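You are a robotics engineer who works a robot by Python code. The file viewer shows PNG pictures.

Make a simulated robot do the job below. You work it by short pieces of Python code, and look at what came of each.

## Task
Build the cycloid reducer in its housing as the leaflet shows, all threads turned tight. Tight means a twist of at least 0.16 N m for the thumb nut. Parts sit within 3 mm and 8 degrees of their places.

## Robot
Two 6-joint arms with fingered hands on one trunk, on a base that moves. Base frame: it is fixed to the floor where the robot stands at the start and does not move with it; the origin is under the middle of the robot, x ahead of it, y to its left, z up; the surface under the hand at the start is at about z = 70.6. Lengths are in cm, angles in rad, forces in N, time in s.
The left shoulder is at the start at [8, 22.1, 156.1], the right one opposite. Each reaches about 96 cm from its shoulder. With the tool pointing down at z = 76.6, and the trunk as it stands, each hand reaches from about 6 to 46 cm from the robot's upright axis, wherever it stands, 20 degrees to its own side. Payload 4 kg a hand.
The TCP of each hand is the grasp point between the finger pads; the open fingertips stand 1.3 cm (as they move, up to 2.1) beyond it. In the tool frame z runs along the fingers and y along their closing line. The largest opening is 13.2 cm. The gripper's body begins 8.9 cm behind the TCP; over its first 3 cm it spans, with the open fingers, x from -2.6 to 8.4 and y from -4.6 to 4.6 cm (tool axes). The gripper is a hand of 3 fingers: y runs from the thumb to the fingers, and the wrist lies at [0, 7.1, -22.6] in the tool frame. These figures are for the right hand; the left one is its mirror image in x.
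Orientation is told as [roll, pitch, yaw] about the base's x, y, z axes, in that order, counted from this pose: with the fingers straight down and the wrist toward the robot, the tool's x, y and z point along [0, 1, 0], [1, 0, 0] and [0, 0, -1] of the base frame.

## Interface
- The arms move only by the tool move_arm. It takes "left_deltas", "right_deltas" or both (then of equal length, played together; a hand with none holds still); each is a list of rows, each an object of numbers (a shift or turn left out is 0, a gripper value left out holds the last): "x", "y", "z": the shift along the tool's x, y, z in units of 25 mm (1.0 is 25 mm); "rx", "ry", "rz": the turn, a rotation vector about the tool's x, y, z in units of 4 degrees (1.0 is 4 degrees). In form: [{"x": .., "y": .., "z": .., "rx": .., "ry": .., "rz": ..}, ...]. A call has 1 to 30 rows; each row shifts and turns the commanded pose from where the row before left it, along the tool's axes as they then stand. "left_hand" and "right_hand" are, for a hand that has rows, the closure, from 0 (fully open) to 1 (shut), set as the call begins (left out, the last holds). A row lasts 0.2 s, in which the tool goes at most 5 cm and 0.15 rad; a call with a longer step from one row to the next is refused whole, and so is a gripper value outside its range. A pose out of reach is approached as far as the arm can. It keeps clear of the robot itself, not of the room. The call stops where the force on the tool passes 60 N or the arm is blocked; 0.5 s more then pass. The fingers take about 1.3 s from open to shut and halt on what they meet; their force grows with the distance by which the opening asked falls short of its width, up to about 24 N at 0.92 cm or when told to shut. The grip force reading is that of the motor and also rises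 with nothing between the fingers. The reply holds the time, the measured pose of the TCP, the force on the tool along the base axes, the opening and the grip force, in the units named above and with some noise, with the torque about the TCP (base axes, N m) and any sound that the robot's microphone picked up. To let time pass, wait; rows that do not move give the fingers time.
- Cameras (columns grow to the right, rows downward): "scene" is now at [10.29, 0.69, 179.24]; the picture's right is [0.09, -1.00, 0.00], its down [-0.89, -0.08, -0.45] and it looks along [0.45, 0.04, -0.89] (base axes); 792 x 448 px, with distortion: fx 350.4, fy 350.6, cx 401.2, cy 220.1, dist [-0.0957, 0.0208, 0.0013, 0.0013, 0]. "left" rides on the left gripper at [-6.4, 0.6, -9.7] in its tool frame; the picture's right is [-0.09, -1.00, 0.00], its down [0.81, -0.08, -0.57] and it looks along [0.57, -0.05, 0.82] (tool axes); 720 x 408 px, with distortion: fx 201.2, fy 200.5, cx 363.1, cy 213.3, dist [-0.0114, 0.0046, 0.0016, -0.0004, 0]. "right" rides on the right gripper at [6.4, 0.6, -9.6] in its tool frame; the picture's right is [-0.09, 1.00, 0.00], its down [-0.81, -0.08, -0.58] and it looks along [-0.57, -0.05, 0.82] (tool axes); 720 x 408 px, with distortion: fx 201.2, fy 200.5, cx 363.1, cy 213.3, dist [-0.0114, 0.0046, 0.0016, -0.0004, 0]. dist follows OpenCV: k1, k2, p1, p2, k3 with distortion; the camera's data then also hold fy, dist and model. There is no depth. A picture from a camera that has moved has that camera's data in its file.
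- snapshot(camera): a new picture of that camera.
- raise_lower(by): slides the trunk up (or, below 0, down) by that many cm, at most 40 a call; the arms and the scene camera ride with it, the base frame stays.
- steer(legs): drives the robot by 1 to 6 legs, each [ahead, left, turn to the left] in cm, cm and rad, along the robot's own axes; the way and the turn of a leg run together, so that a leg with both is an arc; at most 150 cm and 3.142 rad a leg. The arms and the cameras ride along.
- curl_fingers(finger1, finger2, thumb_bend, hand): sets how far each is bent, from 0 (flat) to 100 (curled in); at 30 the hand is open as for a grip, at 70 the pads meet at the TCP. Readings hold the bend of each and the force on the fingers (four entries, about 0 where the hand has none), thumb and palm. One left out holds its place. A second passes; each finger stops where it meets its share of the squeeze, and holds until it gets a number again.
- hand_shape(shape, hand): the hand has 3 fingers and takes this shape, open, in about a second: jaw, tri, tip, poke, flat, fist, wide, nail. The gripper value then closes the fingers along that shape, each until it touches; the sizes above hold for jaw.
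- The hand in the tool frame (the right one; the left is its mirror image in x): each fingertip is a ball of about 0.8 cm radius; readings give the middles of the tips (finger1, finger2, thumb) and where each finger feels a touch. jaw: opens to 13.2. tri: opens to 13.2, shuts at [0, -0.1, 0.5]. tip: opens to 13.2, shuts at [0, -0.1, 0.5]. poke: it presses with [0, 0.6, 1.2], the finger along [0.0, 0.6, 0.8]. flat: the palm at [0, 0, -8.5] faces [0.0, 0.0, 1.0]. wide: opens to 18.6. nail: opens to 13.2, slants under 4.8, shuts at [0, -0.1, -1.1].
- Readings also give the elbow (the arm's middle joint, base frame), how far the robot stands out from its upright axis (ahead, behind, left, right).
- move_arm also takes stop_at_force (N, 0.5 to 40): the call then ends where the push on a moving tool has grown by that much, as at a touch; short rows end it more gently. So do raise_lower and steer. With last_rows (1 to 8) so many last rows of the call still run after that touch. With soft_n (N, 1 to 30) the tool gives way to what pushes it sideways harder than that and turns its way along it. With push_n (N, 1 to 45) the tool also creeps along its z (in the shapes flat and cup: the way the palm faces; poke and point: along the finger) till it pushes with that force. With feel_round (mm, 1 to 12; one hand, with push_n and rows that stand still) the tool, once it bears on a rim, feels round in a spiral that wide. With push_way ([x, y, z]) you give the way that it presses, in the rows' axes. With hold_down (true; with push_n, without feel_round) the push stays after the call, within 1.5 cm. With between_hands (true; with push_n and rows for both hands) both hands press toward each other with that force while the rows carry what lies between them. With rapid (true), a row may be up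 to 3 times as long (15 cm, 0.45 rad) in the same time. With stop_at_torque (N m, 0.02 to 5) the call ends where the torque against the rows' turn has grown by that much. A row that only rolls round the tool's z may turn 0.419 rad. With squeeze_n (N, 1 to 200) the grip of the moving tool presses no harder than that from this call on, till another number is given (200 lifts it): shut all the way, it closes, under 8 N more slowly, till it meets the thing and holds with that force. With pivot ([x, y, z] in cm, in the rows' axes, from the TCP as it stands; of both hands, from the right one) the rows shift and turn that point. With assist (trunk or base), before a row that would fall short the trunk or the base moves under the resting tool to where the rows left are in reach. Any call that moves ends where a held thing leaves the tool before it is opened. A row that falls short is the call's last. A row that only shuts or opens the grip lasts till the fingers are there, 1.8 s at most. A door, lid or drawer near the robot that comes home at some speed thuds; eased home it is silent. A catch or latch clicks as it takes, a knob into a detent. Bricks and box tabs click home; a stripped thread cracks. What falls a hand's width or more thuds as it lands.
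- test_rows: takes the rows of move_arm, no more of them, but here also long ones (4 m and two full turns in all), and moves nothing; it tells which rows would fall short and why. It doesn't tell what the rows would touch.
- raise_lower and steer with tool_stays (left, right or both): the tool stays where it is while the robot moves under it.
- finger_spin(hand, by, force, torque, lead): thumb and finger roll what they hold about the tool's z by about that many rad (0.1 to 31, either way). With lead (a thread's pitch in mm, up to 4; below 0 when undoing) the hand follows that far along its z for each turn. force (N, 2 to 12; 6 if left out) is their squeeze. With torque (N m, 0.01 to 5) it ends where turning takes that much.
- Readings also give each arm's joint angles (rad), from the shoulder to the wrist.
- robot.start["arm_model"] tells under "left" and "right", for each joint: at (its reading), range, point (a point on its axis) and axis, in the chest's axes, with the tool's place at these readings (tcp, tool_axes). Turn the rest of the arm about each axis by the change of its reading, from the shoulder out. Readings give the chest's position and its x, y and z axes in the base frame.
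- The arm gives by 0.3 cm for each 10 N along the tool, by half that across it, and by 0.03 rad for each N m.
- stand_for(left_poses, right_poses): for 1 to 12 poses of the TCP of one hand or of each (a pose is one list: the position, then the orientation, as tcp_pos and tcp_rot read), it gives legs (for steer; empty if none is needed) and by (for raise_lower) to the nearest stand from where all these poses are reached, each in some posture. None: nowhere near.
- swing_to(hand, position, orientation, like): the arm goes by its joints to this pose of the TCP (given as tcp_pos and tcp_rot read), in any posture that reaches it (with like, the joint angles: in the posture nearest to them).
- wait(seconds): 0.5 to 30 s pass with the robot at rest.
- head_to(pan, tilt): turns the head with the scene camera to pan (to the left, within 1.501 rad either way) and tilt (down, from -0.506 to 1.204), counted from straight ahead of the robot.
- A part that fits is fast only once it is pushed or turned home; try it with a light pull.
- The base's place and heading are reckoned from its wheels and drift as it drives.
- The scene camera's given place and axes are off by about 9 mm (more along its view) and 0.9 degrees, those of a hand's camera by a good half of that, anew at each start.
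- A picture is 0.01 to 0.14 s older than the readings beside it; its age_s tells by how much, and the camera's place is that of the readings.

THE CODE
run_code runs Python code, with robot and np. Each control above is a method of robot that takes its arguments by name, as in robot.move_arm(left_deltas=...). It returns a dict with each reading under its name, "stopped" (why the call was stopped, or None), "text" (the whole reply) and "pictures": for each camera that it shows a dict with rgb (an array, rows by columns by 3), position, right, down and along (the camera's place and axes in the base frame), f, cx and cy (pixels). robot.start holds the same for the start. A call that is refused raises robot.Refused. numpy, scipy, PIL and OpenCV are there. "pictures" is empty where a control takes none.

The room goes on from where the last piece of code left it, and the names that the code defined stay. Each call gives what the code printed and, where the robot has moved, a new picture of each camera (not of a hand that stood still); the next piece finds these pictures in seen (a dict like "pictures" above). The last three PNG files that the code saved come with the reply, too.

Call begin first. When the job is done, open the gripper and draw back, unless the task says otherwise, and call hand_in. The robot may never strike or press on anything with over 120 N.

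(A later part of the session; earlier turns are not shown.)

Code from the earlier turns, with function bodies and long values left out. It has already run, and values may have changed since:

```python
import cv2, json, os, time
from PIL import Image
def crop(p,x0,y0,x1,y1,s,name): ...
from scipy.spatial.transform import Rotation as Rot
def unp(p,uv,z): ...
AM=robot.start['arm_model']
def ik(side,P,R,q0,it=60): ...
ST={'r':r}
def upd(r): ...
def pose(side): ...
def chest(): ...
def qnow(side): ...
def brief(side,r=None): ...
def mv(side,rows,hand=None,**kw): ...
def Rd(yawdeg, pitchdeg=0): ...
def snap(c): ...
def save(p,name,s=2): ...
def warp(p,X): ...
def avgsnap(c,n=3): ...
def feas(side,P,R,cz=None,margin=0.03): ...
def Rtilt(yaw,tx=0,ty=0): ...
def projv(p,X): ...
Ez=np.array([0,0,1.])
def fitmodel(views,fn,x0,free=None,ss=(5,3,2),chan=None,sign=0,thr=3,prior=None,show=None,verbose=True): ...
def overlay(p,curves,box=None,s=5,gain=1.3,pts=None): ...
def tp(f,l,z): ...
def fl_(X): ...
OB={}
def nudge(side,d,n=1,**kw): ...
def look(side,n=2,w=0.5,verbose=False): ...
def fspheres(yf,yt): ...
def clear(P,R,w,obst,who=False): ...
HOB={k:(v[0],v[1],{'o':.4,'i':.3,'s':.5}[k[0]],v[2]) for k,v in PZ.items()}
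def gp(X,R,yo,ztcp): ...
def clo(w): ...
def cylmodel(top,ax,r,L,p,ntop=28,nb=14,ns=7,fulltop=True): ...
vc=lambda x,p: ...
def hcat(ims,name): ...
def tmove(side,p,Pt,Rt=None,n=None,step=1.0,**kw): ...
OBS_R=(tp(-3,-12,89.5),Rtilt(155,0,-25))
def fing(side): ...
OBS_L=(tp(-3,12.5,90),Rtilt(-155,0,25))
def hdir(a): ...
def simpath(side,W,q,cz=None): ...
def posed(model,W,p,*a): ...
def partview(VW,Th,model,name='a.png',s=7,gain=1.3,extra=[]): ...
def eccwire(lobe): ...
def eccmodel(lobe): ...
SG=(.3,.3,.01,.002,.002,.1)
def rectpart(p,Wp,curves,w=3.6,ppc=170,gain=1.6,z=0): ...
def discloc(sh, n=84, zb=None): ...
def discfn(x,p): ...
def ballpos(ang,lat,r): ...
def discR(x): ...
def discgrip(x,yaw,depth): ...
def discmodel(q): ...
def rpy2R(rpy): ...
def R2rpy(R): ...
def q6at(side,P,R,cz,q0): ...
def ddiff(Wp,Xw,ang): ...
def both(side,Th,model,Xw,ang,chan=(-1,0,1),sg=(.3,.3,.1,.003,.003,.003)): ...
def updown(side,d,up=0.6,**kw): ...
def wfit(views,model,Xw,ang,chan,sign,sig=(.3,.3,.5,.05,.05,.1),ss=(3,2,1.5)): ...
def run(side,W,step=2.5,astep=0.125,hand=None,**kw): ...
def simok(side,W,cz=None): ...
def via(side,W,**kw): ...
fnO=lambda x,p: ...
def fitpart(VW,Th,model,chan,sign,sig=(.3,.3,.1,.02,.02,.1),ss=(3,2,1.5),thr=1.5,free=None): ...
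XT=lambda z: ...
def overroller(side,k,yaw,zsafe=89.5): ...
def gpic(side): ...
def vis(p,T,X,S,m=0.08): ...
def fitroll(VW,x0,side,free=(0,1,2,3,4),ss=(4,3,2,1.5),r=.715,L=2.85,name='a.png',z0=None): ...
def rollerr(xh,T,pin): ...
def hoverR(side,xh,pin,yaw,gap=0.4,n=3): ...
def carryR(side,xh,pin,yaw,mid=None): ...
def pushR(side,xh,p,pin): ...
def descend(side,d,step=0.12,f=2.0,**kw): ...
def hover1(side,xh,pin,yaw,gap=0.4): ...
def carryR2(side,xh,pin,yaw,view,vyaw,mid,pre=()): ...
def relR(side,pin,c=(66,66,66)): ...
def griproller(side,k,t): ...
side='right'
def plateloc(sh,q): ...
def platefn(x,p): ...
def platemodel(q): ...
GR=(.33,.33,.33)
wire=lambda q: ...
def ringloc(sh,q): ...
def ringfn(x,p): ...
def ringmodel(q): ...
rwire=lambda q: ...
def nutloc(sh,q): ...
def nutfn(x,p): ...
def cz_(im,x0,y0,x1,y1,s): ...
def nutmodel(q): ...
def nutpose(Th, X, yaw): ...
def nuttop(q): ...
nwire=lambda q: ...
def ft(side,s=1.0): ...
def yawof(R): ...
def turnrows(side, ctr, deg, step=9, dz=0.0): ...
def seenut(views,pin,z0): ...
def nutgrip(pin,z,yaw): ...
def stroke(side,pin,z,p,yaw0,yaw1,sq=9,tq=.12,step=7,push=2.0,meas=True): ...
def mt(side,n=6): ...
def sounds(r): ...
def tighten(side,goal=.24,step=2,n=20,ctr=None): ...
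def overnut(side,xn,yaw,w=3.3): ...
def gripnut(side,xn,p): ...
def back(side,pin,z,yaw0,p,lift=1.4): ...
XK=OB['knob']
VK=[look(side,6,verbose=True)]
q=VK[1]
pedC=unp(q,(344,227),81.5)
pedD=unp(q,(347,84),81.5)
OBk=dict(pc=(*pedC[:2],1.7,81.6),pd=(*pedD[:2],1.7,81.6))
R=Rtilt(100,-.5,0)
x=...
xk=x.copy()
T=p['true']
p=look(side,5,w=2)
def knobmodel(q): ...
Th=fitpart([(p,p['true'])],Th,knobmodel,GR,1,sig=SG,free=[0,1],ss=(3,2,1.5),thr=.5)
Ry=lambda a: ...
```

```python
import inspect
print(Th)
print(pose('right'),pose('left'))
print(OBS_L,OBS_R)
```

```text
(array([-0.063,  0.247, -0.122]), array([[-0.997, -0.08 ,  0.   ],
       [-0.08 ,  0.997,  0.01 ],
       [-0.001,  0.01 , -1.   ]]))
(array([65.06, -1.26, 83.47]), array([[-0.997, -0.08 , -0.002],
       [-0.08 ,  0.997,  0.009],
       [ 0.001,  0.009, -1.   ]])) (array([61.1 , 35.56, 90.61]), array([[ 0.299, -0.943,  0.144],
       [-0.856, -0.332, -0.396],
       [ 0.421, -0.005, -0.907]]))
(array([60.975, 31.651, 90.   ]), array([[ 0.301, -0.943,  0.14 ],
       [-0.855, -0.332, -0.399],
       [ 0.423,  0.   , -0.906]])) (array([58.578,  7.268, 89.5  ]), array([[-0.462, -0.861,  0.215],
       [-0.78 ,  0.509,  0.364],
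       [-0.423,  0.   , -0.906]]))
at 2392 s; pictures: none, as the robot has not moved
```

```python
ps=snap('scene');save(ps,'s.png',2)
pr=snap('right');save(pr,'r.png',2)
pl=snap('left');save(pl,'l.png',2)
print(qnow('right'),qnow('left'))
print(AM['right']['range'],AM['left']['range'])
print(HOB)
```

```text
[-0.141  0.204  0.     1.18  -0.698 -1.403 -1.478] [-0.108 -0.291  0.     1.85  -0.087 -0.754 -2.398]
[[-1.8675, 1.8675], [-1.15192, 2.16421], [0.0, 0.0], [0.03491, 2.56563], [-2.86234, 2.86234], [-2.00713, 2.00713], [-3.00197, 3.00197]] [[-1.8675, 1.8675], [-1.15192, 2.16421], [0.0, 0.0], [0.03491, 2.56563], [-2.86234, 2.86234], [-2.00713, 2.00713], [-3.00197, 3.00197]]
{'o0': (np.float64(62.306041885197494), np.float64(13.734972193527302), 0.4, np.float64(86.6)), 'o1': (np.float64(66.09680649008868), np.float64(14.947312485580495), 0.4, np.float64(85.1)), 'o2': (np.float64(67.9200278064727), np.float64(18.485041885197493), 0.4, np.float64(85.95)), 'o3': (np.float64(66.7076875144195), np.float64(22.275806490088687), 0.4, np.float64(85.1)), 'o4': (np.float64(63.16995811480251), np.float64(24.0990278064727), 0.4, np.float64(86.6)), 'o5': (np.float64(59.37919350991132), np.float64(22.88668751441951), 0.4, np.float64(85.1)), 'o6': (np.float64(57.555972193527296), np.float64(19.348958114802507), 0.4, np.float64(85.95)), 'o7': (np.float64(58.768312485580495), np.float64(15.558193509911312), 0.4, np.float64(85.1)), 'i0': (np.float64(64.48199567754605), np.float64(16.85581609828218), 0.3, np.float64(86.0)), 'i1': (np.float64(64.79918390171783), np.float64(20.66099567754605), 0.3, np.float64(86.0)), 'i2': (np.float64(60.994004322453954), np.float64(20.978183901717824), 0.3, np.float64(86.0)), 'i3': (np.float64(60.67681609828218), np.float64(17.173004322453952), 0.3, np.float64(86.0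)), 's': (np.float64(62.738), np.float64(18.917), 0.5, np.float64(88.2)), 'carrier': (np.float64(62.738), np.float64(18.917), 3.6, 83.0), 'b0': (np.float64(64.48199567754605), np.float64(16.85581609828218), 0.6, 85.15), 'b1': (np.float64(64.79918390171783), np.float64(20.66099567754605), 0.6, 85.15), 'b2': (np.float64(60.994004322453954), np.float64(20.978183901717824), 0.6, 85.15), 'b3': (np.float64(60.67681609828218), np.float64(17.173004322453952), 0.6, 85.15), 'ecc': (np.float64(62.70892589611906), np.float64(18.568209666872033), 1.28, 84.05), 'discB': (np.float64(62.70892589611906), np.float64(18.568209666872033), 4.72, 84.08), 'eccO': (np.float64(62.7237947352394), np.float64(19.203248021647045), 1.28, 85.12), 'discO': (np.float64(62.76707410388094), np.float64(19.26579033312797), 4.72, 85.06), 'rolo3': (np.float64(66.7076875144195), np.float64(22.275806490088687), 0.73, 85.1), 'rolo2': (np.float64(67.9200278064727), np.float64(18.485041885197493), 0.73, 85.1), 'rolo4': (np.float64(63.16995811480251), np.float64(24.0990278064727), 0.73, 85.1), 'rolo1': (np.float64(66.09680649008868), np.float64(14.947312485580495), 0.73, 85.1), 'rolo5': (np.float64(59.37919350991132), np.float64(22.88668751441951), 0.73, 85.1), 'rolo6': (np.float64(57.555972193527296), np.float64(19.348958114802507), 0.73, 85.1), 'rolo0': (np.float64(62.306041885197494), np.float64(13.734972193527302), 0.73, 85.1), 'rolo7': (np.float64(58.768312485580495), np.float64(15.558193509911312), 0.73, 85.1), 'plate': (np.float64(62.738), np.float64(18.917), 3.72, 85.72), 'hubp': (np.float64(62.738), np.float64(18.917), 1.4, 86.85), 'ring': (np.float64(62.738), np.float64(18.917), 6.5, 85.72), 'nutL': (np.float64(63.16995811480251), np.float64(24.0990278064727), 1.25, 87.32), 'nutR': (np.float64(62.306041885197494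), np.float64(13.734972193527302), 1.25, 87.32)}
at 2392 s; pictures: s.png, r.png, l.png
```

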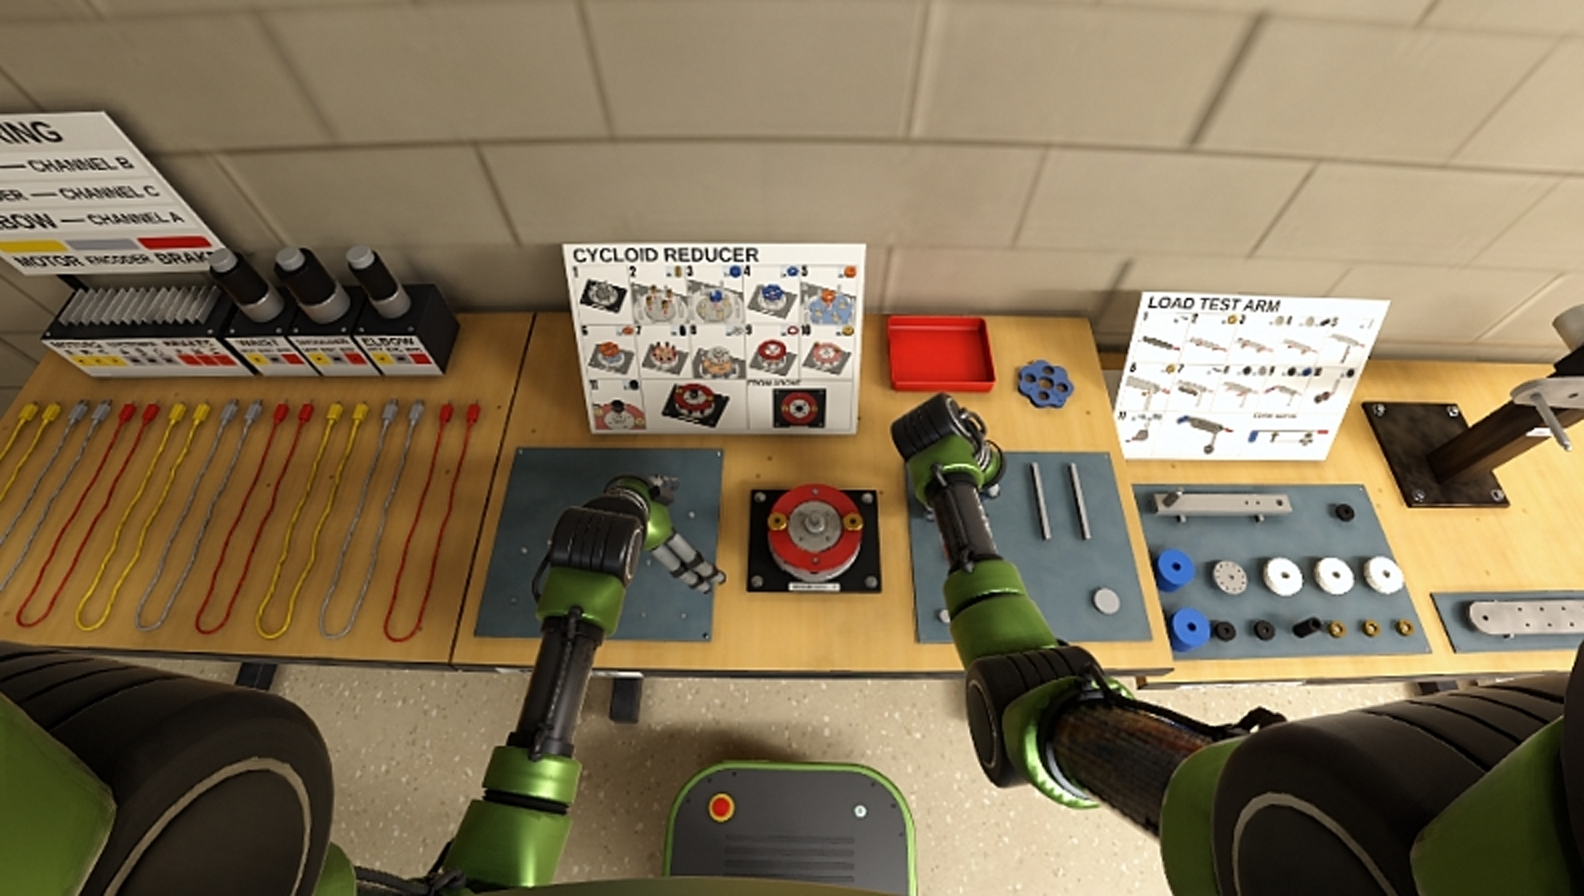

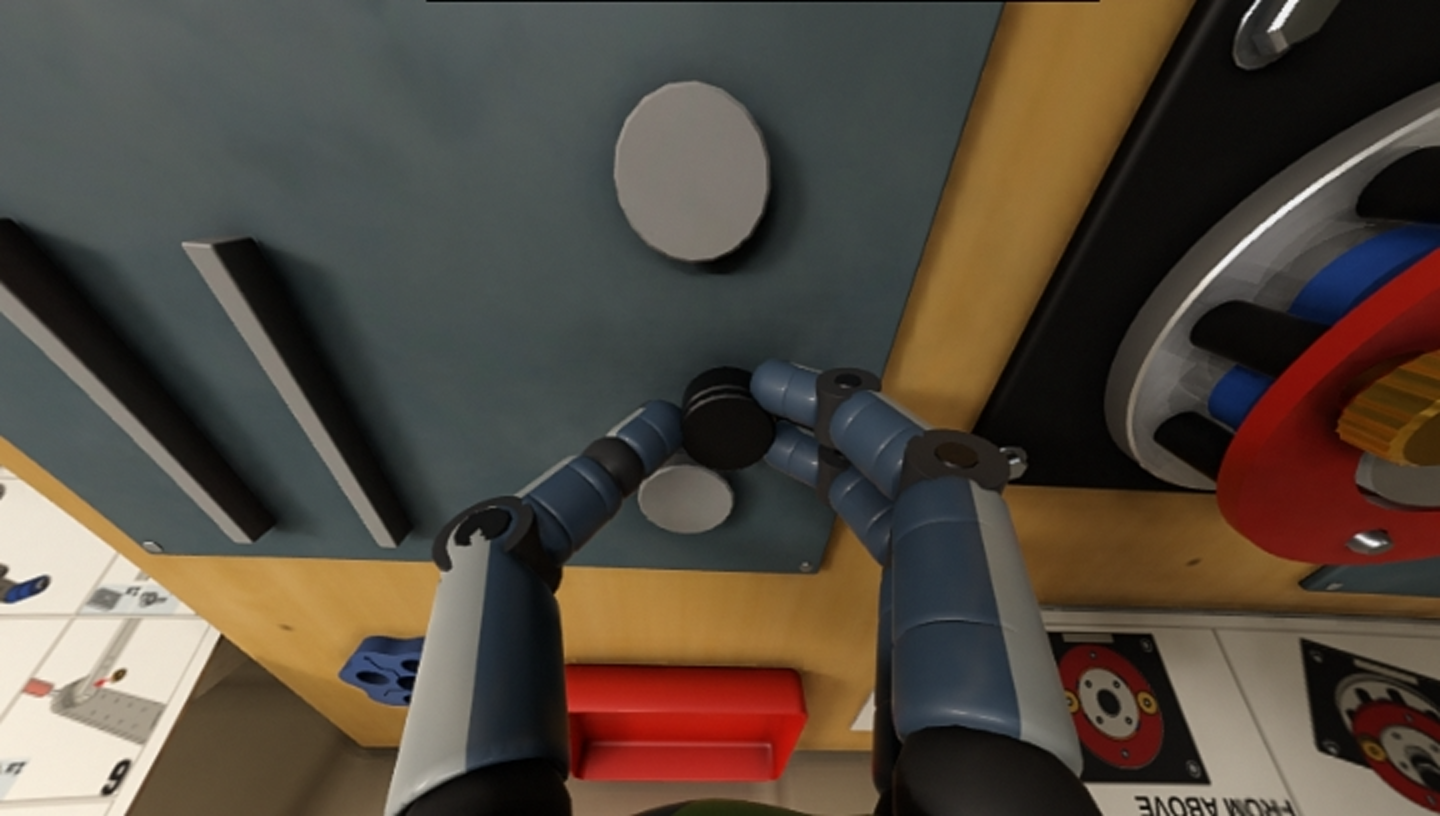

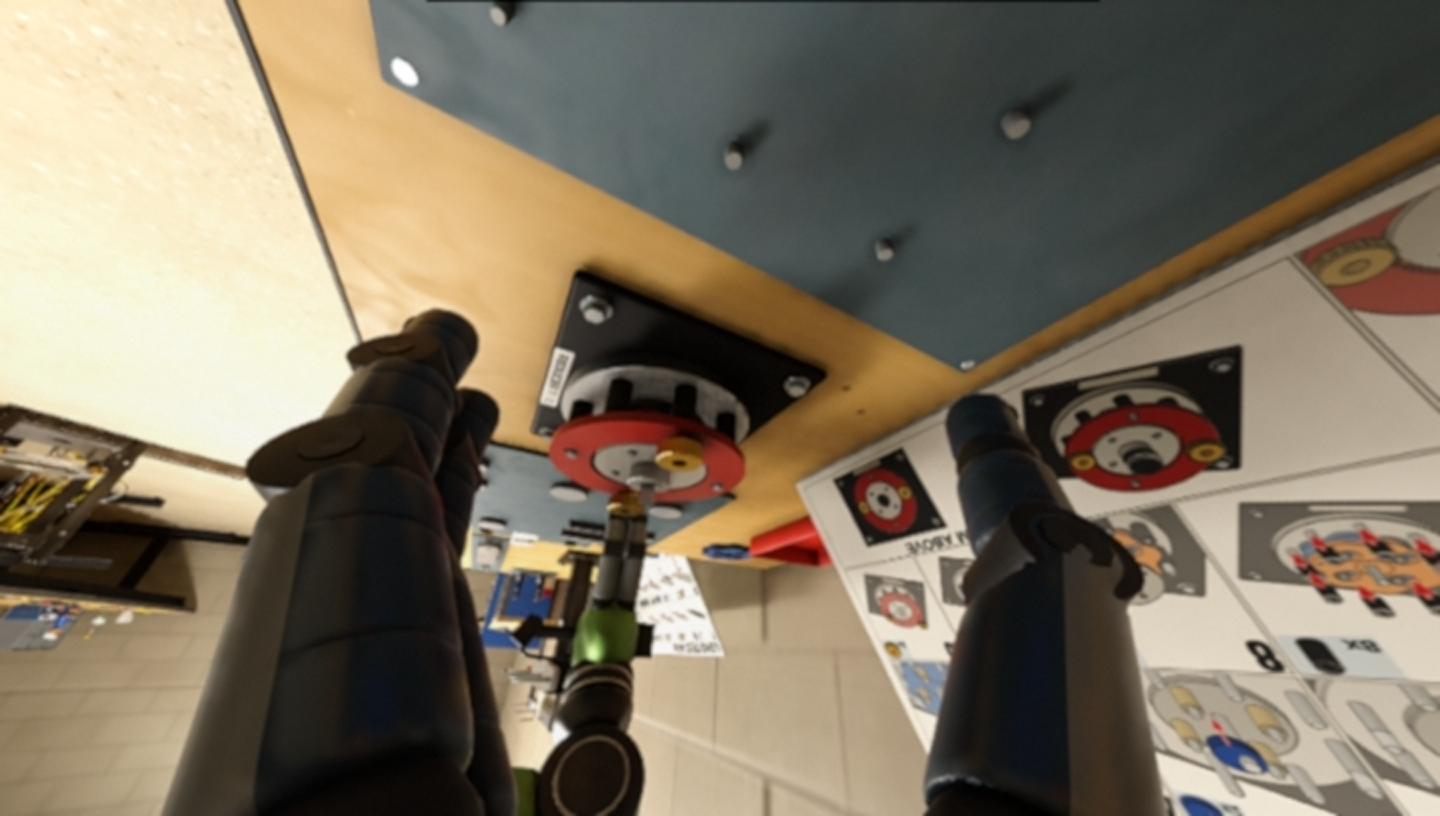

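```python
c,A=chest();qr=qnow('right');ql=qnow('left')
def Rzdir(zd,roll):
    zd=np.array(zd,float);zd/=np.linalg.norm(zd);x=np.cross(Ez,zd);x/=np.linalg.norm(x);y=np.cross(zd,x)
    return np.c_[x,y,zd]@Rot.from_euler('z',np.radians(roll)).as_matrix()
print(hdir(180),hdir(90))
Pk=tp(-8,-4,104)
for az in (150,165,180,195,210):
  for el in (0,20,35):
    zd=np.r_[hdir(az)[:2]*np.cos(np.radians(el)),np.sin(np.radians(el))]
    out=[]
    for roll in range(0,360,30):
        R=Rzdir(zd,roll)
        q,e=ik('right',A.T@(Pk-c),A.T@R,qr,60)
        if e<1e-3 and q[3]>.25: out.append((roll,np.round(q[[0,1,3,4,5,6]],2).tolist()))
    print(az,el,out[:4],len(out),[o[0] for o in out])
```

```text
[0.098 0.995 0.   ] [ 0.995 -0.098  0.   ]
150 0 [(0, [0.19, -0.42, 1.95, 0.85, -1.29, -1.39]), (30, [0.24, -0.33, 1.86, 0.97, -1.64, -1.02]), (60, [0.27, -0.25, 1.72, 1.19, -1.88, -0.64]), (210, [0.13, -0.38, 1.51, -0.66, 1.27, -1.76])] 7 [0, 30, 60, 210, 240, 300, 330]
150 20 [(0, [0.24, -0.37, 1.67, 1.29, -1.22, -1.74]), (30, [0.27, -0.28, 1.57, 1.29, -1.58, -1.35]), (60, [0.26, -0.18, 1.41, 1.42, -1.87, -0.99]), (240, [-0.06, -0.33, 1.3, -0.22, 1.22, -1.52])] 6 [0, 30, 60, 240, 270, 330]
150 35 [(0, [0.19, -0.29, 1.41, 1.64, -1.24, -2.02]), (30, [0.22, -0.19, 1.3, 1.55, -1.58, -1.61]), (60, [0.2, -0.08, 1.12, 1.59, -1.89, -1.27]), (270, [-0.16, -0.28, 1.19, -0.09, 1.12, -1.07])] 5 [0, 30, 60, 270, 330]
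165 0 [(0, [0.24, -0.27, 1.84, 0.87, -1.55, -1.56]), (30, [0.24, -0.17, 1.72, 0.94, -1.87, -1.16]), (180, [0.24, -0.15, 1.29, -0.91, 1.82, -1.92]), (210, [0.23, -0.25, 1.41, -0.86, 1.47, -1.5])] 6 [0, 30, 180, 210, 300, 330]
165 20 [(0, [0.27, -0.22, 1.55, 1.23, -1.5, -1.8]), (30, [0.26, -0.12, 1.43, 1.22, -1.82, -1.41]), (210, [0.09, -0.1, 1.01, -0.49, 1.73, -1.63]), (240, [0.11, -0.22, 1.22, -0.56, 1.34, -1.17])] 6 [0, 30, 210, 240, 300, 330]
165 35 [(0, [0.24, -0.14, 1.29, 1.5, -1.51, -1.99]), (30, [0.22, -0.04, 1.15, 1.43, -1.82, -1.62]), (240, [-0.04, -0.08, 0.9, -0.26, 1.57, -1.23]), (330, [0.21, -0.22, 1.33, 1.73, -1.22, -2.48])] 4 [0, 30, 240, 330]
180 0 [(0, [0.22, -0.11, 1.7, 0.86, -1.75, -1.7]), (180, [0.22, 0.01, 1.13, -0.97, 2.0, -1.79]), (300, [0.27, -0.25, 1.72, 1.26, -1.19, -2.71]), (330, [0.24, -0.2, 1.75, 0.98, -1.43, -2.15])] 4 [0, 180, 300, 330]
180 20 [(0, [0.25, -0.06, 1.4, 1.17, -1.72, -1.88]), (30, [0.22, 0.04, 1.26, 1.13, -2.01, -1.51]), (210, [0.13, 0.04, 0.86, -0.63, 1.87, -1.43]), (300, [0.26, -0.19, 1.42, 1.64, -1.25, -2.87])] 5 [0, 30, 210, 300, 330]
180 35 [(0, [0.22, 0.01, 1.12, 1.4, -1.73, -2.03]), (30, [0.18, 0.13, 0.95, 1.3, -2.01, -1.7]), (300, [0.19, -0.11, 1.15, 1.94, -1.32, -2.99]), (330, [0.23, -0.07, 1.19, 1.6, -1.47, -2.45])] 4 [0, 30, 300, 330]
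195 0 [(0, [0.17, 0.04, 1.54, 0.83, -1.9, -1.85]), (300, [0.24, -0.1, 1.57, 1.25, -1.42, -2.77]), (330, [0.21, -0.05, 1.6, 0.98, -1.62, -2.27])] 3 [0, 300, 330]
195 20 [(0, [0.19, 0.1, 1.21, 1.1, -1.89, -1.98]), (300, [0.24, -0.03, 1.26, 1.56, -1.47, -2.86]), (330, [0.23, 0.02, 1.28, 1.28, -1.64, -2.38])] 3 [0, 300, 330]
195 35 [(0, [0.17, 0.19, 0.9, 1.28, -1.9, -2.12]), (300, [0.19, 0.05, 0.98, 1.8, -1.53, -2.94]), (330, [0.19, 0.09, 1.0, 1.5, -1.68, -2.47])] 3 [0, 300, 330]
210 0 [(300, [0.19, 0.06, 1.4, 1.24, -1.61, -2.85]), (330, [0.15, 0.1, 1.43, 0.96, -1.77, -2.4])] 2 [300, 330]
210 20 [(300, [0.18, 0.14, 1.06, 1.49, -1.66, -2.9]), (330, [0.16, 0.19, 1.08, 1.21, -1.8, -2.47])] 2 [300, 330]
210 35 [(300, [0.15, 0.23, 0.73, 1.68, -1.73, -2.97]), (330, [0.14, 0.28, 0.74, 1.38, -1.84, -2.57])] 2 [300, 330]
at 2392 s; pictures: none, as the robot has not moved
```

```python
az,el=168,15
zd=np.r_[hdir(az)[:2]*np.cos(np.radians(el)),np.sin(np.radians(el))]
RS=Rzdir(zd,0);PS=tp(-8,-5,103)
kb=PS+RS@np.array([-0.06,0.25,1.55])
camL=np.array([-6.4,0.6,-9.7])
def leftlook(X,dirn,dist,roll,u=(0.3,-0.03,0.95)):
    u=np.array(u)/np.linalg.norm(u)
    x=np.cross([0,1,0],u);x/=np.linalg.norm(x);B=np.c_[x,np.cross(u,x),u]
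    R=Rzdir(-dirn,roll)@B.T
    return X+dirn*dist-R@camL,R
for roll in range(0,360,30):
    P,R=leftlook(kb,zd,10,roll)
    q,e=ik('left',A.T@(P-c),A.T@R,ql,80)
    print(roll,np.round(e,4),q,fl_(P),P[2],'x',R[:,0])
Pr,Rr=pose('right')
print(simok('right',[(Pr+[0,0,14],Rr),(tp(-4,-14,102),Rr),(PS,RS)]))
simpath('right',[(Pr,Rr),(Pr+[0,0,14],Rr),(tp(-4,-14,102),Rr),(PS,RS)],qr)
```

```text
0 0.0 [-0.266  0.287  0.     1.325  0.634 -1.805 -1.699] [-4.756 -5.331] 103.08032500413147 x [ 0.82  -0.568 -0.069]
30 0.0001 [-0.296  0.167  0.     1.604  0.575 -1.581 -1.986] [-5.132 -5.681] 104.6511655052687 x [ 0.657 -0.645  0.39 ]
60 0.0 [-0.318  0.017  0.     1.825  0.601 -1.286 -2.329] [-6.244 -5.778] 105.86924925727604 x [ 0.294 -0.624  0.724]
90 0.0 [-0.324 -0.143  0.     1.943  0.808 -0.953 -2.838] [-7.796 -5.596] 106.40819170248967 x [-0.171 -0.51   0.843]
120 0.6992 [-0.256 -0.226  0.     1.913  1.344 -0.834 -3.002] [-9.371 -5.183] 106.12358364794775 x [-0.614 -0.333  0.715]
150 1.4843 [-0.1   -0.106  0.     1.673  1.81  -1.142 -3.002] [-10.547  -4.651] 105.09168559202416 x [-0.916 -0.142  0.375]
180 2.0386 [-0.062  0.14   0.     1.319  1.998 -1.518 -3.002] [-11.009  -4.141] 103.58899378547488 x [-0.996  0.014 -0.087]
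210 2.8259 [ 0.03  -0.717  0.     2.566  2.862  1.775 -1.983] [-10.633  -3.79 ] 102.01815328433767 x [-0.833  0.091 -0.546]
240 0.2051 [-0.154  0.158  0.     0.964 -1.483  2.007 -3.002] [-9.521 -3.693] 100.80006953233033 x [-0.47  0.07 -0.88]
270 0.2592 [-0.167  0.334  0.     0.778  1.236 -2.007 -0.594] [-7.969 -3.875] 100.26112708711669 x [-0.005 -0.045 -0.999]
300 0.1256 [-0.202  0.403  0.     0.81   0.933 -2.007 -1.08 ] [-6.394 -4.288] 100.54573514165861 x [ 0.438 -0.221 -0.871]
330 0.0 [-0.234  0.371  0.     1.036  0.75  -1.972 -1.415] [-5.218 -4.821] 101.5776331975822 x [ 0.74  -0.413 -0.531]
True
 -> [  4.285 -19.853] 97.47 err 0.0000 q6min -1.73 q4min 1.22 [-0.139  0.177  0.     1.626 -0.699 -1.726 -1.751]
 -> [ -4. -14.] 102.0 err 0.0000 q6min -1.97 q4min 1.66 [-0.324  0.026  0.     1.945 -0.751 -1.969 -1.73 ]
 -> [-8. -5.] 103.0 err 0.0001 q6min -1.97 q4min 1.56 [ 0.306 -0.189  0.     1.557  1.124 -1.571 -1.794]
at 2392 s; pictures: none, as the robot has not moved
```

```python
Wp=[(Pr+[0,0,12],Rr),(PS,RS)]
simpath('right',[(Pr,Rr)]+Wp,qr)
via('right',Wp[:1],step=1.5,astep=0.08);fing('right')
via('right',Wp[1:],step=1.5,astep=0.08);brief('right');fing('right');print(qnow('right'))
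```

```text
-> [  4.285 -19.853] 95.47 err 0.0000 q6min -1.68 q4min 1.21 [-0.139  0.172  0.     1.574 -0.694 -1.683 -1.714]
 -> [-8. -5.] 103.0 err 0.0001 q6min -1.75 q4min 1.56 [ 0.306 -0.189  0.     1.557  1.124 -1.571 -1.794]
  w 2.32 g 11.9 tips [[1.21, 1.83, 0.35], [-1.26, 1.97, 0.46], [-0.04, -1.87, 0.39]] ff [4.7, 6.8, 0.0, 0.0, 10.8, 0.1] touch [[0.69, 1.27, 0.36], [-0.81, 1.39, 0.45], [0.02, -1.25, 0.4]]
right t 2399.7 pos [54.41, 14.6, 102.93] rot [-3.128, -1.306, -1.892] F [-0.1, -0.3, -0.1] T [0.01, 0.04, -0.01] w 2.31 g 11.9 stop None
  w 2.31 g 11.9 tips [[1.21, 1.83, 0.35], [-1.26, 1.97, 0.46], [-0.04, -1.87, 0.39]] ff [4.8, 6.6, 0.0, 0.0, 10.7, 0.1] touch [[0.69, 1.32, 0.39], [-0.93, 1.39, 0.45], [0.02, -1.24, 0.41]]
[ 0.309 -0.19   0.     1.552  1.127 -1.571 -1.806]
at 2400 s; pictures: scene, right
```

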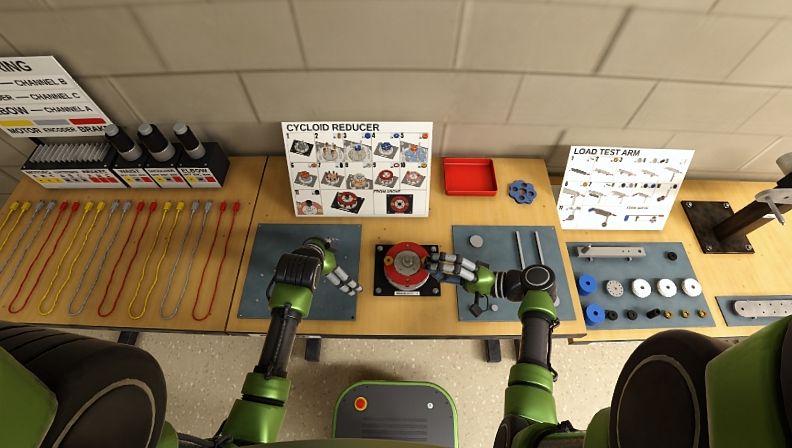

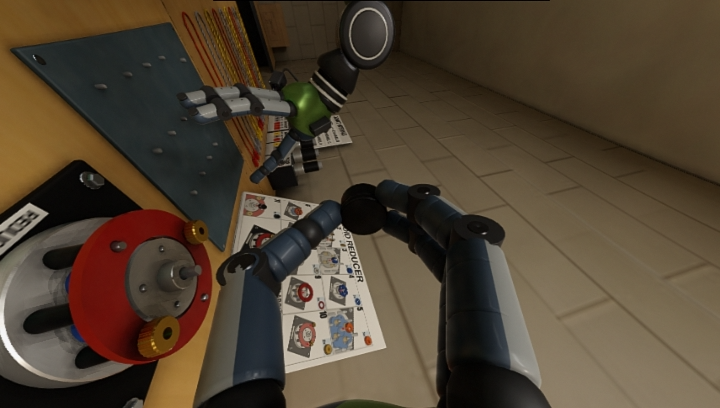

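```python
Pr,Rr=pose('right');kb=Pr+Rr@np.array([-0.06,0.25,1.55]);zd=Rr[:,2]
Pl,Rl=pose('left')
P1,R1=leftlook(kb,zd,22,30);P2,R2=leftlook(kb,zd,15,30)
Wp=[(Pl+[0,0,8],Rl),(P1,R1),(P2,R2)]
simpath('left',[(Pl,Rl)]+Wp,qnow('left'))
via('left',Wp,step=2,astep=0.1,stop_at_force=4);brief('left')
pl=avgsnap('left',4);uv=projv(pl,kb[None])[0];print(uv)
x0,y0=int(uv[0])-50,int(uv[1])-40
im=np.clip(np.asarray(pl['rgb'],float)*2.5,0,255).astype('u1');crop(im,x0,y0,x0+100,y0+80,10,'a.png')
```

```text
-> [-3.259 16.403] 98.62 err 0.0000 q6min -0.99 q4min 1.86 [-0.107 -0.283  0.     2.075 -0.069 -0.99  -2.424]
 -> [-2.595  5.534] 107.72142509103325 err 0.0000 q6min -1.79 q4min 1.65 [-0.039  0.196  0.     1.654  0.615 -1.787 -2.15 ]
 -> [-3.997 -1.075] 105.88960543312426 err 0.0000 q6min -1.78 q4min 1.63 [-0.189  0.171  0.     1.633  0.592 -1.666 -2.055]
left t 2411.9 pos [58.8, 18.23, 105.87] rot [0.81, -1.003, -3.076] F [0.4, -0.1, 0.1] T [-0.02, 0.02, -0.01] w 13.14 g 0.0 stop None
[363.187 149.023]
at 2412 s; pictures: scene, left, a.png
```

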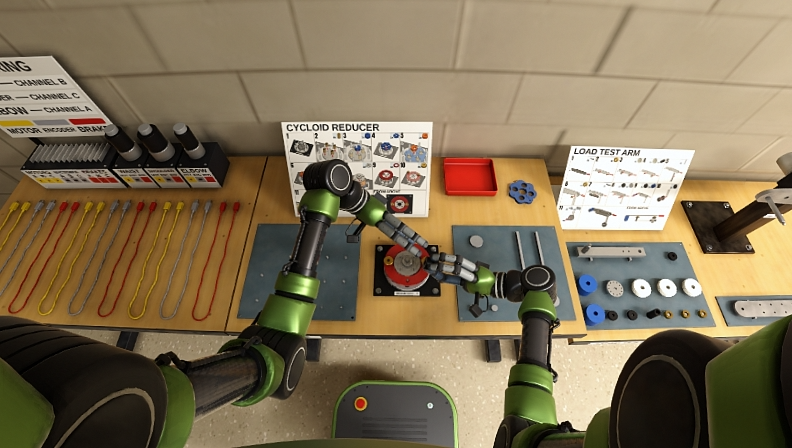

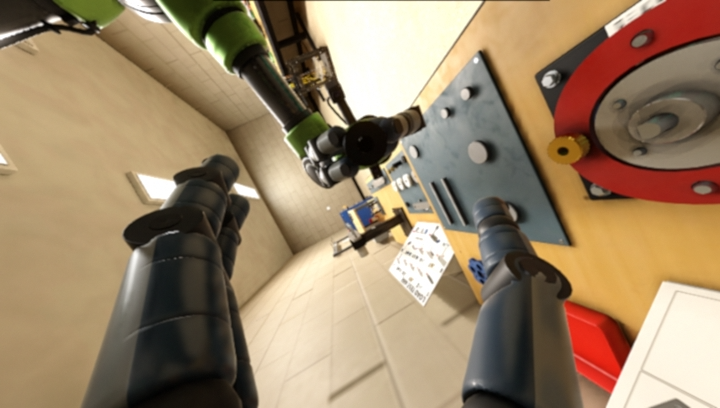

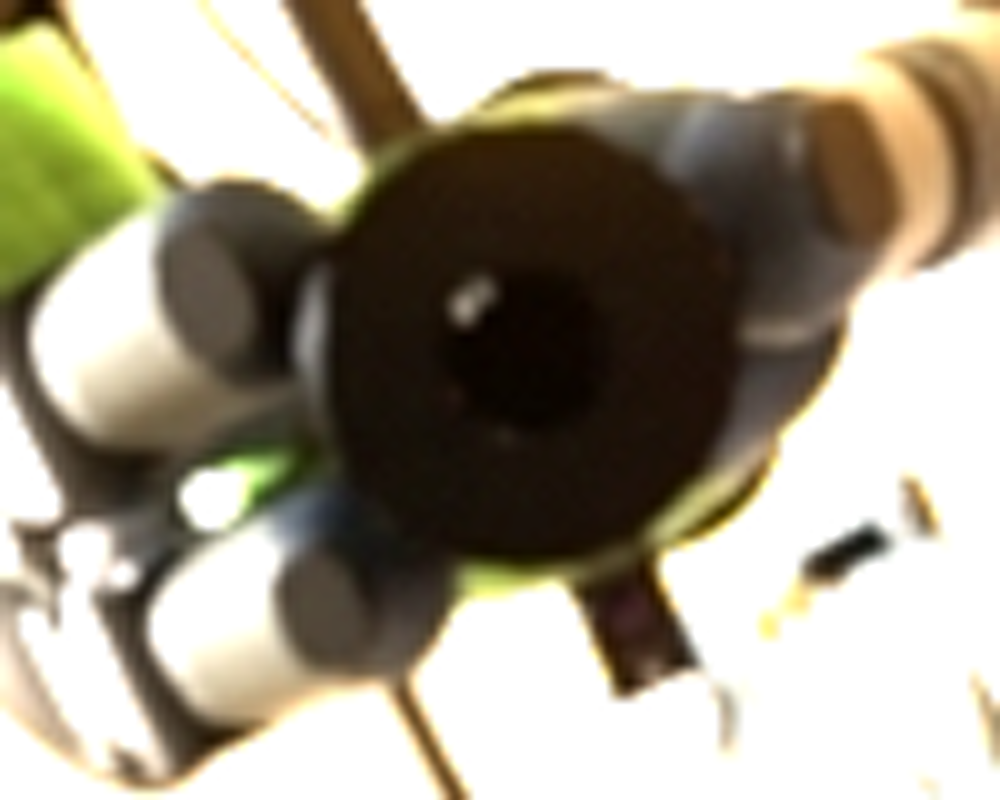

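```python
def handgap(Pl,Rl,Pr,Rr,wl=13.2,wr=2.3):
    Sl=fspheres(wl/2+.8,-wl/2-.88).copy();Sl[:,0]*=-1;Sr=fspheres(wr/2+.8,-wr/2-.88)
    a=Sl[:,:3]@Rl.T+Pl;b=Sr[:,:3]@Rr.T+Pr
    return (np.linalg.norm(a[:,None]-b[None],axis=2)-Sl[:,3][:,None]-Sr[:,3][None]).min()
for d in (15,12,10,9,8,7,6):
    P3,R3=leftlook(kb,zd,d,30,u=(0.2,-0.03,0.98));print(d,handgap(P3,R3,Pr,Rr),simok('left',[(P3,R3)]))
```

```text
15 6.153579538163033 True
12 3.8892505031428106 True
10 2.8187866359856644 True
9 2.383037368422621 True
8 1.9476543680654865 True
7 1.5127820482701075 True
6 1.1196672779691674 True
at 2412 s; pictures: none, as the robot has not moved
```

```python
P3,R3=leftlook(kb,zd,8,30,u=(0.2,-0.03,0.98))
via('left',[(P3,R3)],step=0.8,astep=0.05,stop_at_force=2.5);brief('left');fing('right')
def avgf(c,n):
    ps=[snap(c) for i in range(n)]
    p=dict(ps[-1]);p['f32']=np.mean([np.asarray(q['rgb'],float) for q in ps],0);p['rgb']=np.clip(p['f32']+.5,0,255).astype('u1')
    for k in ('position','right','down','along'): p[k]=np.mean([q[k] for q in ps],0)
    return p
robot.wait(seconds=0.5)
pl=avgf('left',10);uv=projv(pl,kb[None])[0];print(uv)
x0,y0=int(uv[0])-55,int(uv[1])-55
im=np.clip(pl['f32']*5,0,255).astype('u1');crop(im,x0,y0,x0+110,y0+110,9,'a.png')
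KU=[(pl,pose('right'))]
```

```text
left t 2415.2 pos [57.46, 11.46, 104.61] rot [0.909, -1.003, -3.067] F [-0.4, 0.0, -0.1] T [0.01, 0.0, 0.04] w 13.14 g 0.1 stop None
  w 2.2 g 11.7 tips [[1.25, 1.66, 0.48], [-1.28, 1.93, 0.53], [-0.01, -1.92, 0.39]] ff [4.7, 6.5, 0.1, 0.0, 10.5, 0.0] touch [[0.7, 1.25, 0.54], [-0.82, 1.4, 0.55], [-0.05, -1.3, 0.39]]
[367.692 130.507]
at 2416 s; pictures: scene, left, a.png
```

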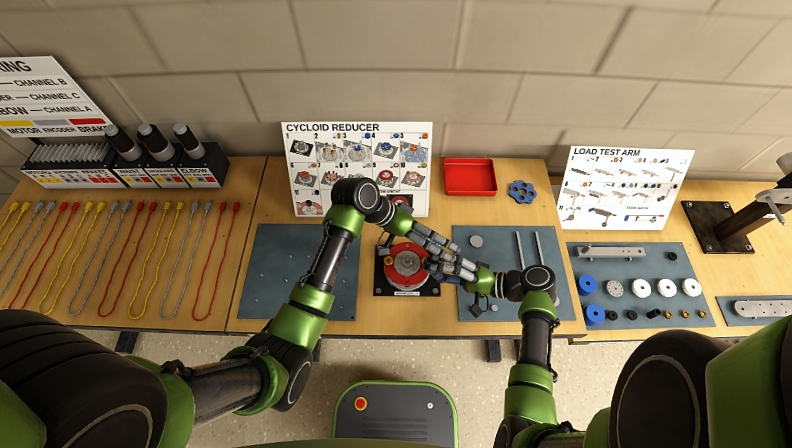

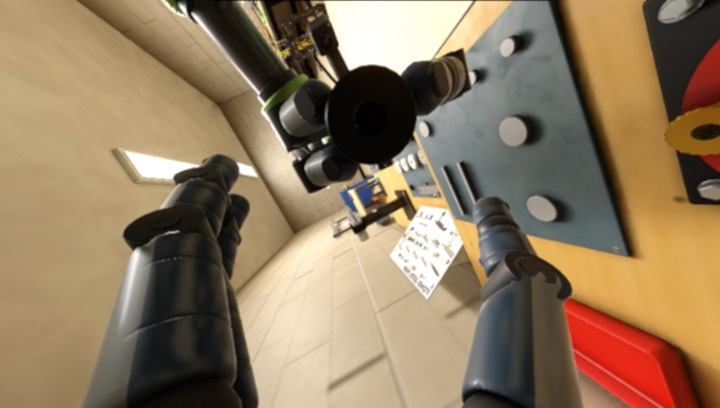

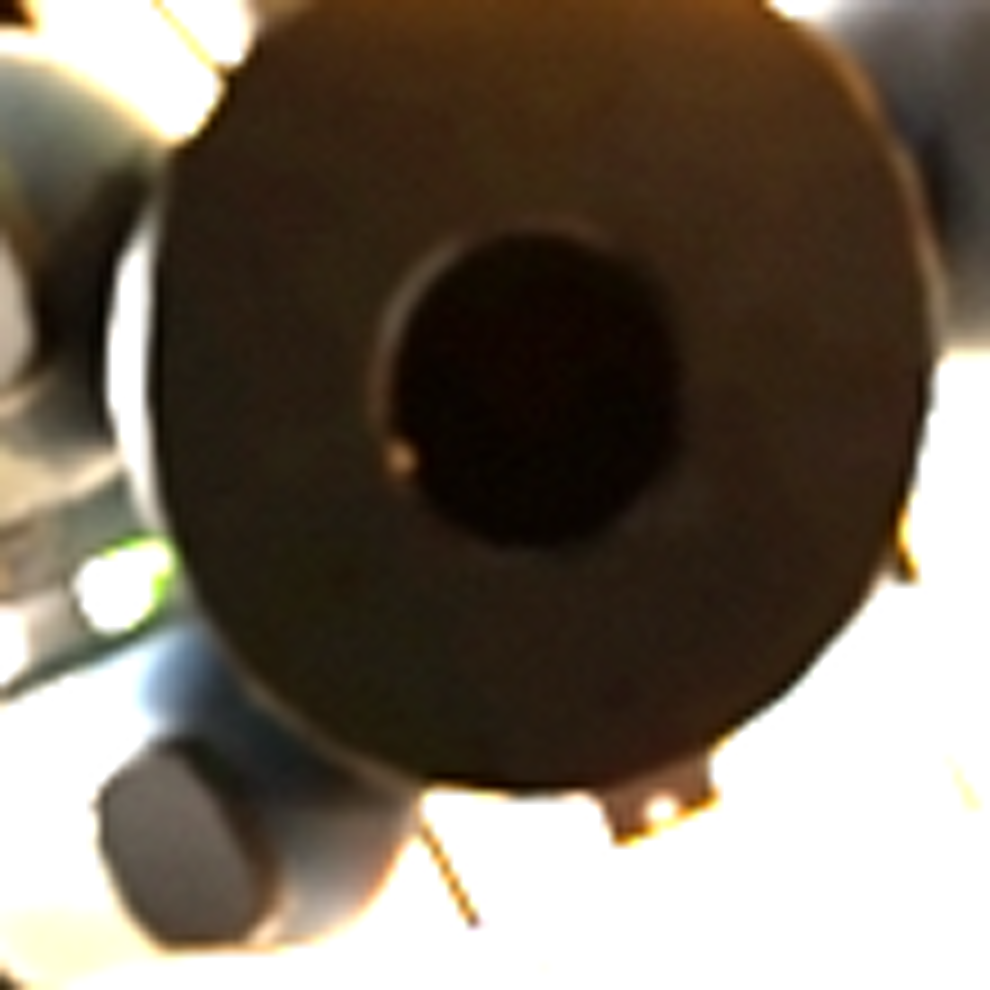

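```python
pl=avgf('left',24)
g=pl['f32']
sub=g[85:150,338:403]
print(np.round(g[105:132:2,355:386:2].mean(2),1))
ims=[np.clip(sub*k,0,255).astype('u1') for k in (12,40)]
hcat([cv2.resize(i,None,fx=11,fy=11,interpolation=cv2.INTER_CUBIC) for i in ims],'a.png')
```

```text
[[ 6.4 10.3 12.5  4.9  2.1  2.   2.3  2.2  1.7  1.8  1.9  2.1  2.2  2.8  4.1  6.2]
 [ 8.5 14.1  5.   1.9  2.1  2.2  1.9  1.7  1.6  1.8  1.4  1.5  1.9  1.7  2.5  4.6]
 [13.7  9.6  2.   1.5  1.4  1.5  1.6  1.5  1.8  1.5  1.5  1.6  1.5  1.7  1.9  3.3]
 [14.7  3.9  1.4  1.5  1.6  1.8  1.6  1.7  1.8  1.2  1.6  1.4  1.5  1.9  1.7  2.3]
 [11.   2.3  1.4  1.5  1.5  1.3  1.5  1.7  1.4  1.7  1.6  1.7  1.6  1.6  1.4  1.9]
 [ 7.5  1.4  1.5  1.3  1.5  1.7  1.6  1.6  1.6  1.7  1.8  1.7  1.5  1.4  1.5  1.7]
 [ 6.2  1.2  1.2  1.4  1.3  1.3  1.7  1.5  1.7  1.8  1.7  1.4  1.2  1.2  1.4  1.6]
 [ 4.8  1.2  1.4  1.   1.1  1.2  1.6  1.7  1.7  1.6  1.2  1.2  1.2  1.3  1.2  1.5]
 [ 4.7  1.2  1.3  1.2  1.3  1.2  1.4  1.7  1.7  1.5  1.3  1.3  1.3  1.1  1.6  1.7]
 [ 7.2  2.3  1.2  1.3  1.3  1.1  1.3  1.2  1.3  1.3  1.4  1.4  1.3  1.2  1.4  1.6]
 [14.4 13.6  1.2  1.2  1.5  1.1  1.4  1.2  1.   1.1  1.1  1.2  1.2  1.   1.2  1.8]
 [10.1  8.8  1.2  1.3  1.1  1.3  1.   1.2  1.2  1.2  1.   0.9  1.5  1.2  1.5  2.9]
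 [ 6.3  6.   1.8  1.2  1.   1.2  1.2  1.3  1.6  1.3  1.4  1.   1.3  1.7  3.   4.7]
 [ 5.3  5.1  3.5  1.8  1.3  1.2  1.3  1.3  1.1  1.4  1.3  1.3  1.4  3.3  5.9  6.5]]
at 2416 s; pictures: a.png
```

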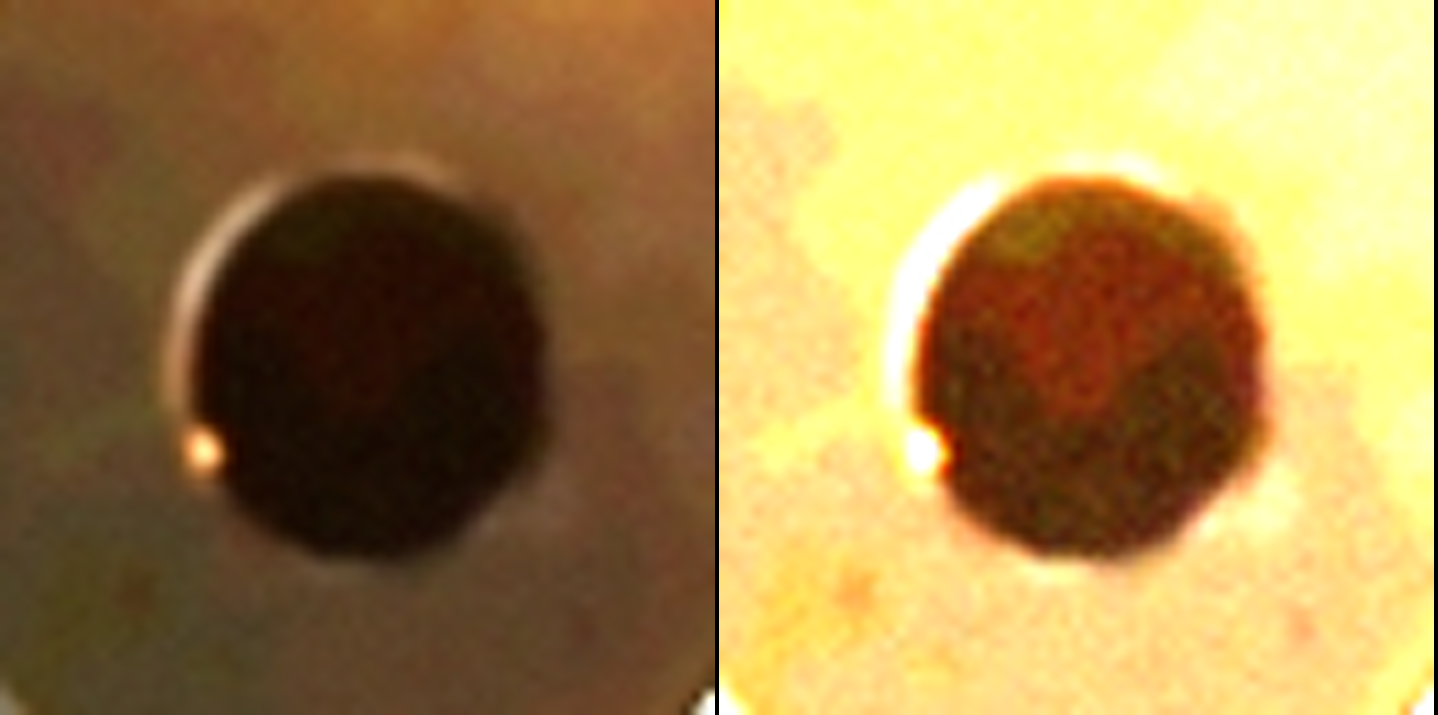

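```python
via('left',[(P2,R2),(P1,R1)],step=1.5,astep=0.08)
import os,glob
print(sorted(glob.glob('*.png')))
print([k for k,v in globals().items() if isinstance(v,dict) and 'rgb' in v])
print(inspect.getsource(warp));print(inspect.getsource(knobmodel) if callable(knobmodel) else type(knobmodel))
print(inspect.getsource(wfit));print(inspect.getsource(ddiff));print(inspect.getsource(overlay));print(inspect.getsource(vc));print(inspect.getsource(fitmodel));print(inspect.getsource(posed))
```

```text
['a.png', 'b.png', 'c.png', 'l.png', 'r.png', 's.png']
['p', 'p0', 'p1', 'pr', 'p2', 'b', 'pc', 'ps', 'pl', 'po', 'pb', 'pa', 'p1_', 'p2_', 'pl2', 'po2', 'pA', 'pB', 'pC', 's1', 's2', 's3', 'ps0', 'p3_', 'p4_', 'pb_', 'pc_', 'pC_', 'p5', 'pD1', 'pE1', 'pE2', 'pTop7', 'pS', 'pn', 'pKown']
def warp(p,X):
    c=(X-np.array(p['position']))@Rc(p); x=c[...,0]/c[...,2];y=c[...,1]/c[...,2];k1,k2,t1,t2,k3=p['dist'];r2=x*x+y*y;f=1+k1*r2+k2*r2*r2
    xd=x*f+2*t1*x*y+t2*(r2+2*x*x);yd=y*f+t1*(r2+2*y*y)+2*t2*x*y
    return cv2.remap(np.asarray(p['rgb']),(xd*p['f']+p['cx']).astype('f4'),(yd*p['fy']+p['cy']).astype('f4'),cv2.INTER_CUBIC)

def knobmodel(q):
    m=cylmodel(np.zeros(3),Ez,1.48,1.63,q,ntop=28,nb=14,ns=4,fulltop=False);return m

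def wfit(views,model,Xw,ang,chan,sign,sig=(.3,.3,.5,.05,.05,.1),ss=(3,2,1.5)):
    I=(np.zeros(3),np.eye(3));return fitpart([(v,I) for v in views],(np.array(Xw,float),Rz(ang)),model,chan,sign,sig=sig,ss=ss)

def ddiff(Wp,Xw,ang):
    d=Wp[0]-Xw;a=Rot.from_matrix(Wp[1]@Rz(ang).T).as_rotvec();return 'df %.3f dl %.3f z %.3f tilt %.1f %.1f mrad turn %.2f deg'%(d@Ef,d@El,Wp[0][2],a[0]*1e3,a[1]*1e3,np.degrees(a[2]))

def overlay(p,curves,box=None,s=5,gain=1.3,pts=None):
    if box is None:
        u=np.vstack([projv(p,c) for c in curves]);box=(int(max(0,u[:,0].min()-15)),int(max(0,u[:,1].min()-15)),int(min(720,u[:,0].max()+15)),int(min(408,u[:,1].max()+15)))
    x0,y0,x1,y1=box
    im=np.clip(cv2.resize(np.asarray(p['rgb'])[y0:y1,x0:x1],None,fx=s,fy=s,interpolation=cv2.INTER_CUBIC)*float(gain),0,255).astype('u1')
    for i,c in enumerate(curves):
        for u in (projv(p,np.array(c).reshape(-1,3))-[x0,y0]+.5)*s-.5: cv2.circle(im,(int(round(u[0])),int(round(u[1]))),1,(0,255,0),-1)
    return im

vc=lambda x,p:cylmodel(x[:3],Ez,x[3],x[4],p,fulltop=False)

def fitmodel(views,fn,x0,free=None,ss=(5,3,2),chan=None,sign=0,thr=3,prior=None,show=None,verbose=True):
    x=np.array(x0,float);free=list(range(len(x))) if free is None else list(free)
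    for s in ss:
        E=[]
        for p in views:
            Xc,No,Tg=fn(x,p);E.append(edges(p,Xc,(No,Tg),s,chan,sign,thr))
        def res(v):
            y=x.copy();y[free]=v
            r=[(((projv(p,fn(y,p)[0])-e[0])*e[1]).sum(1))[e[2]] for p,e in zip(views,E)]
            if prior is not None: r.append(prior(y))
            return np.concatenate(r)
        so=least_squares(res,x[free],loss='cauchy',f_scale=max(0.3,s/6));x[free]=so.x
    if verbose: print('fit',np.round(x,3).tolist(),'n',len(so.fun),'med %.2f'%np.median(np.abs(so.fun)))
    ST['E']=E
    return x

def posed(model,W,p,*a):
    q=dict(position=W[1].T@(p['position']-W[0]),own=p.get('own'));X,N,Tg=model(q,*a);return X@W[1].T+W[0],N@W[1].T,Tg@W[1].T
at 2418 s; pictures: scene, left
```

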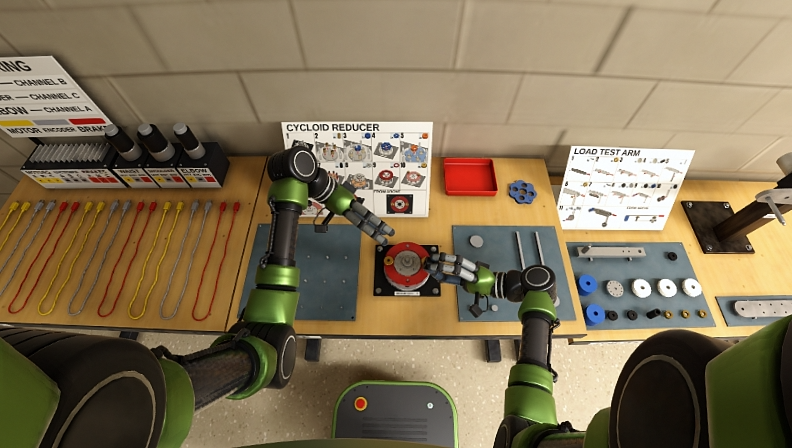

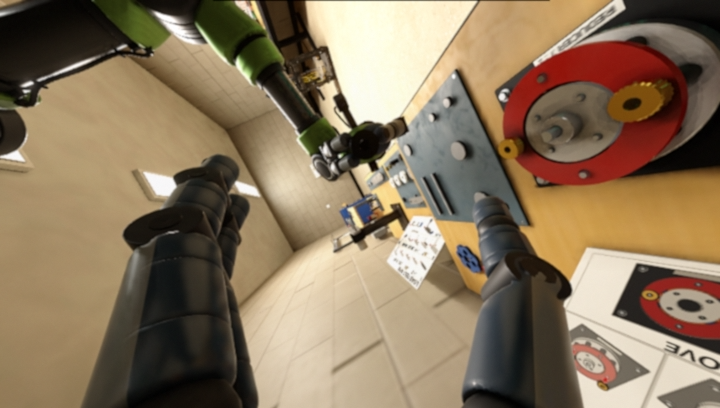

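```python
names=[k for k,v in globals().items() if isinstance(v,dict) and 'rgb' in v]
th=[]
for k in names:
    im=cv2.resize(np.asarray(globals()[k]['rgb']),(264,150));im=im.copy();cv2.putText(im,k,(4,18),cv2.FONT_HERSHEY_SIMPLEX,0.6,(255,0,255),2);th.append(im)
while len(th)%6: th.append(np.zeros_like(th[0]))
Image.fromarray(np.vstack([np.hstack(th[i:i+6]) for i in range(0,len(th),6)])).save('a.png')
```

```text
at 2418 s; pictures: a.png
```

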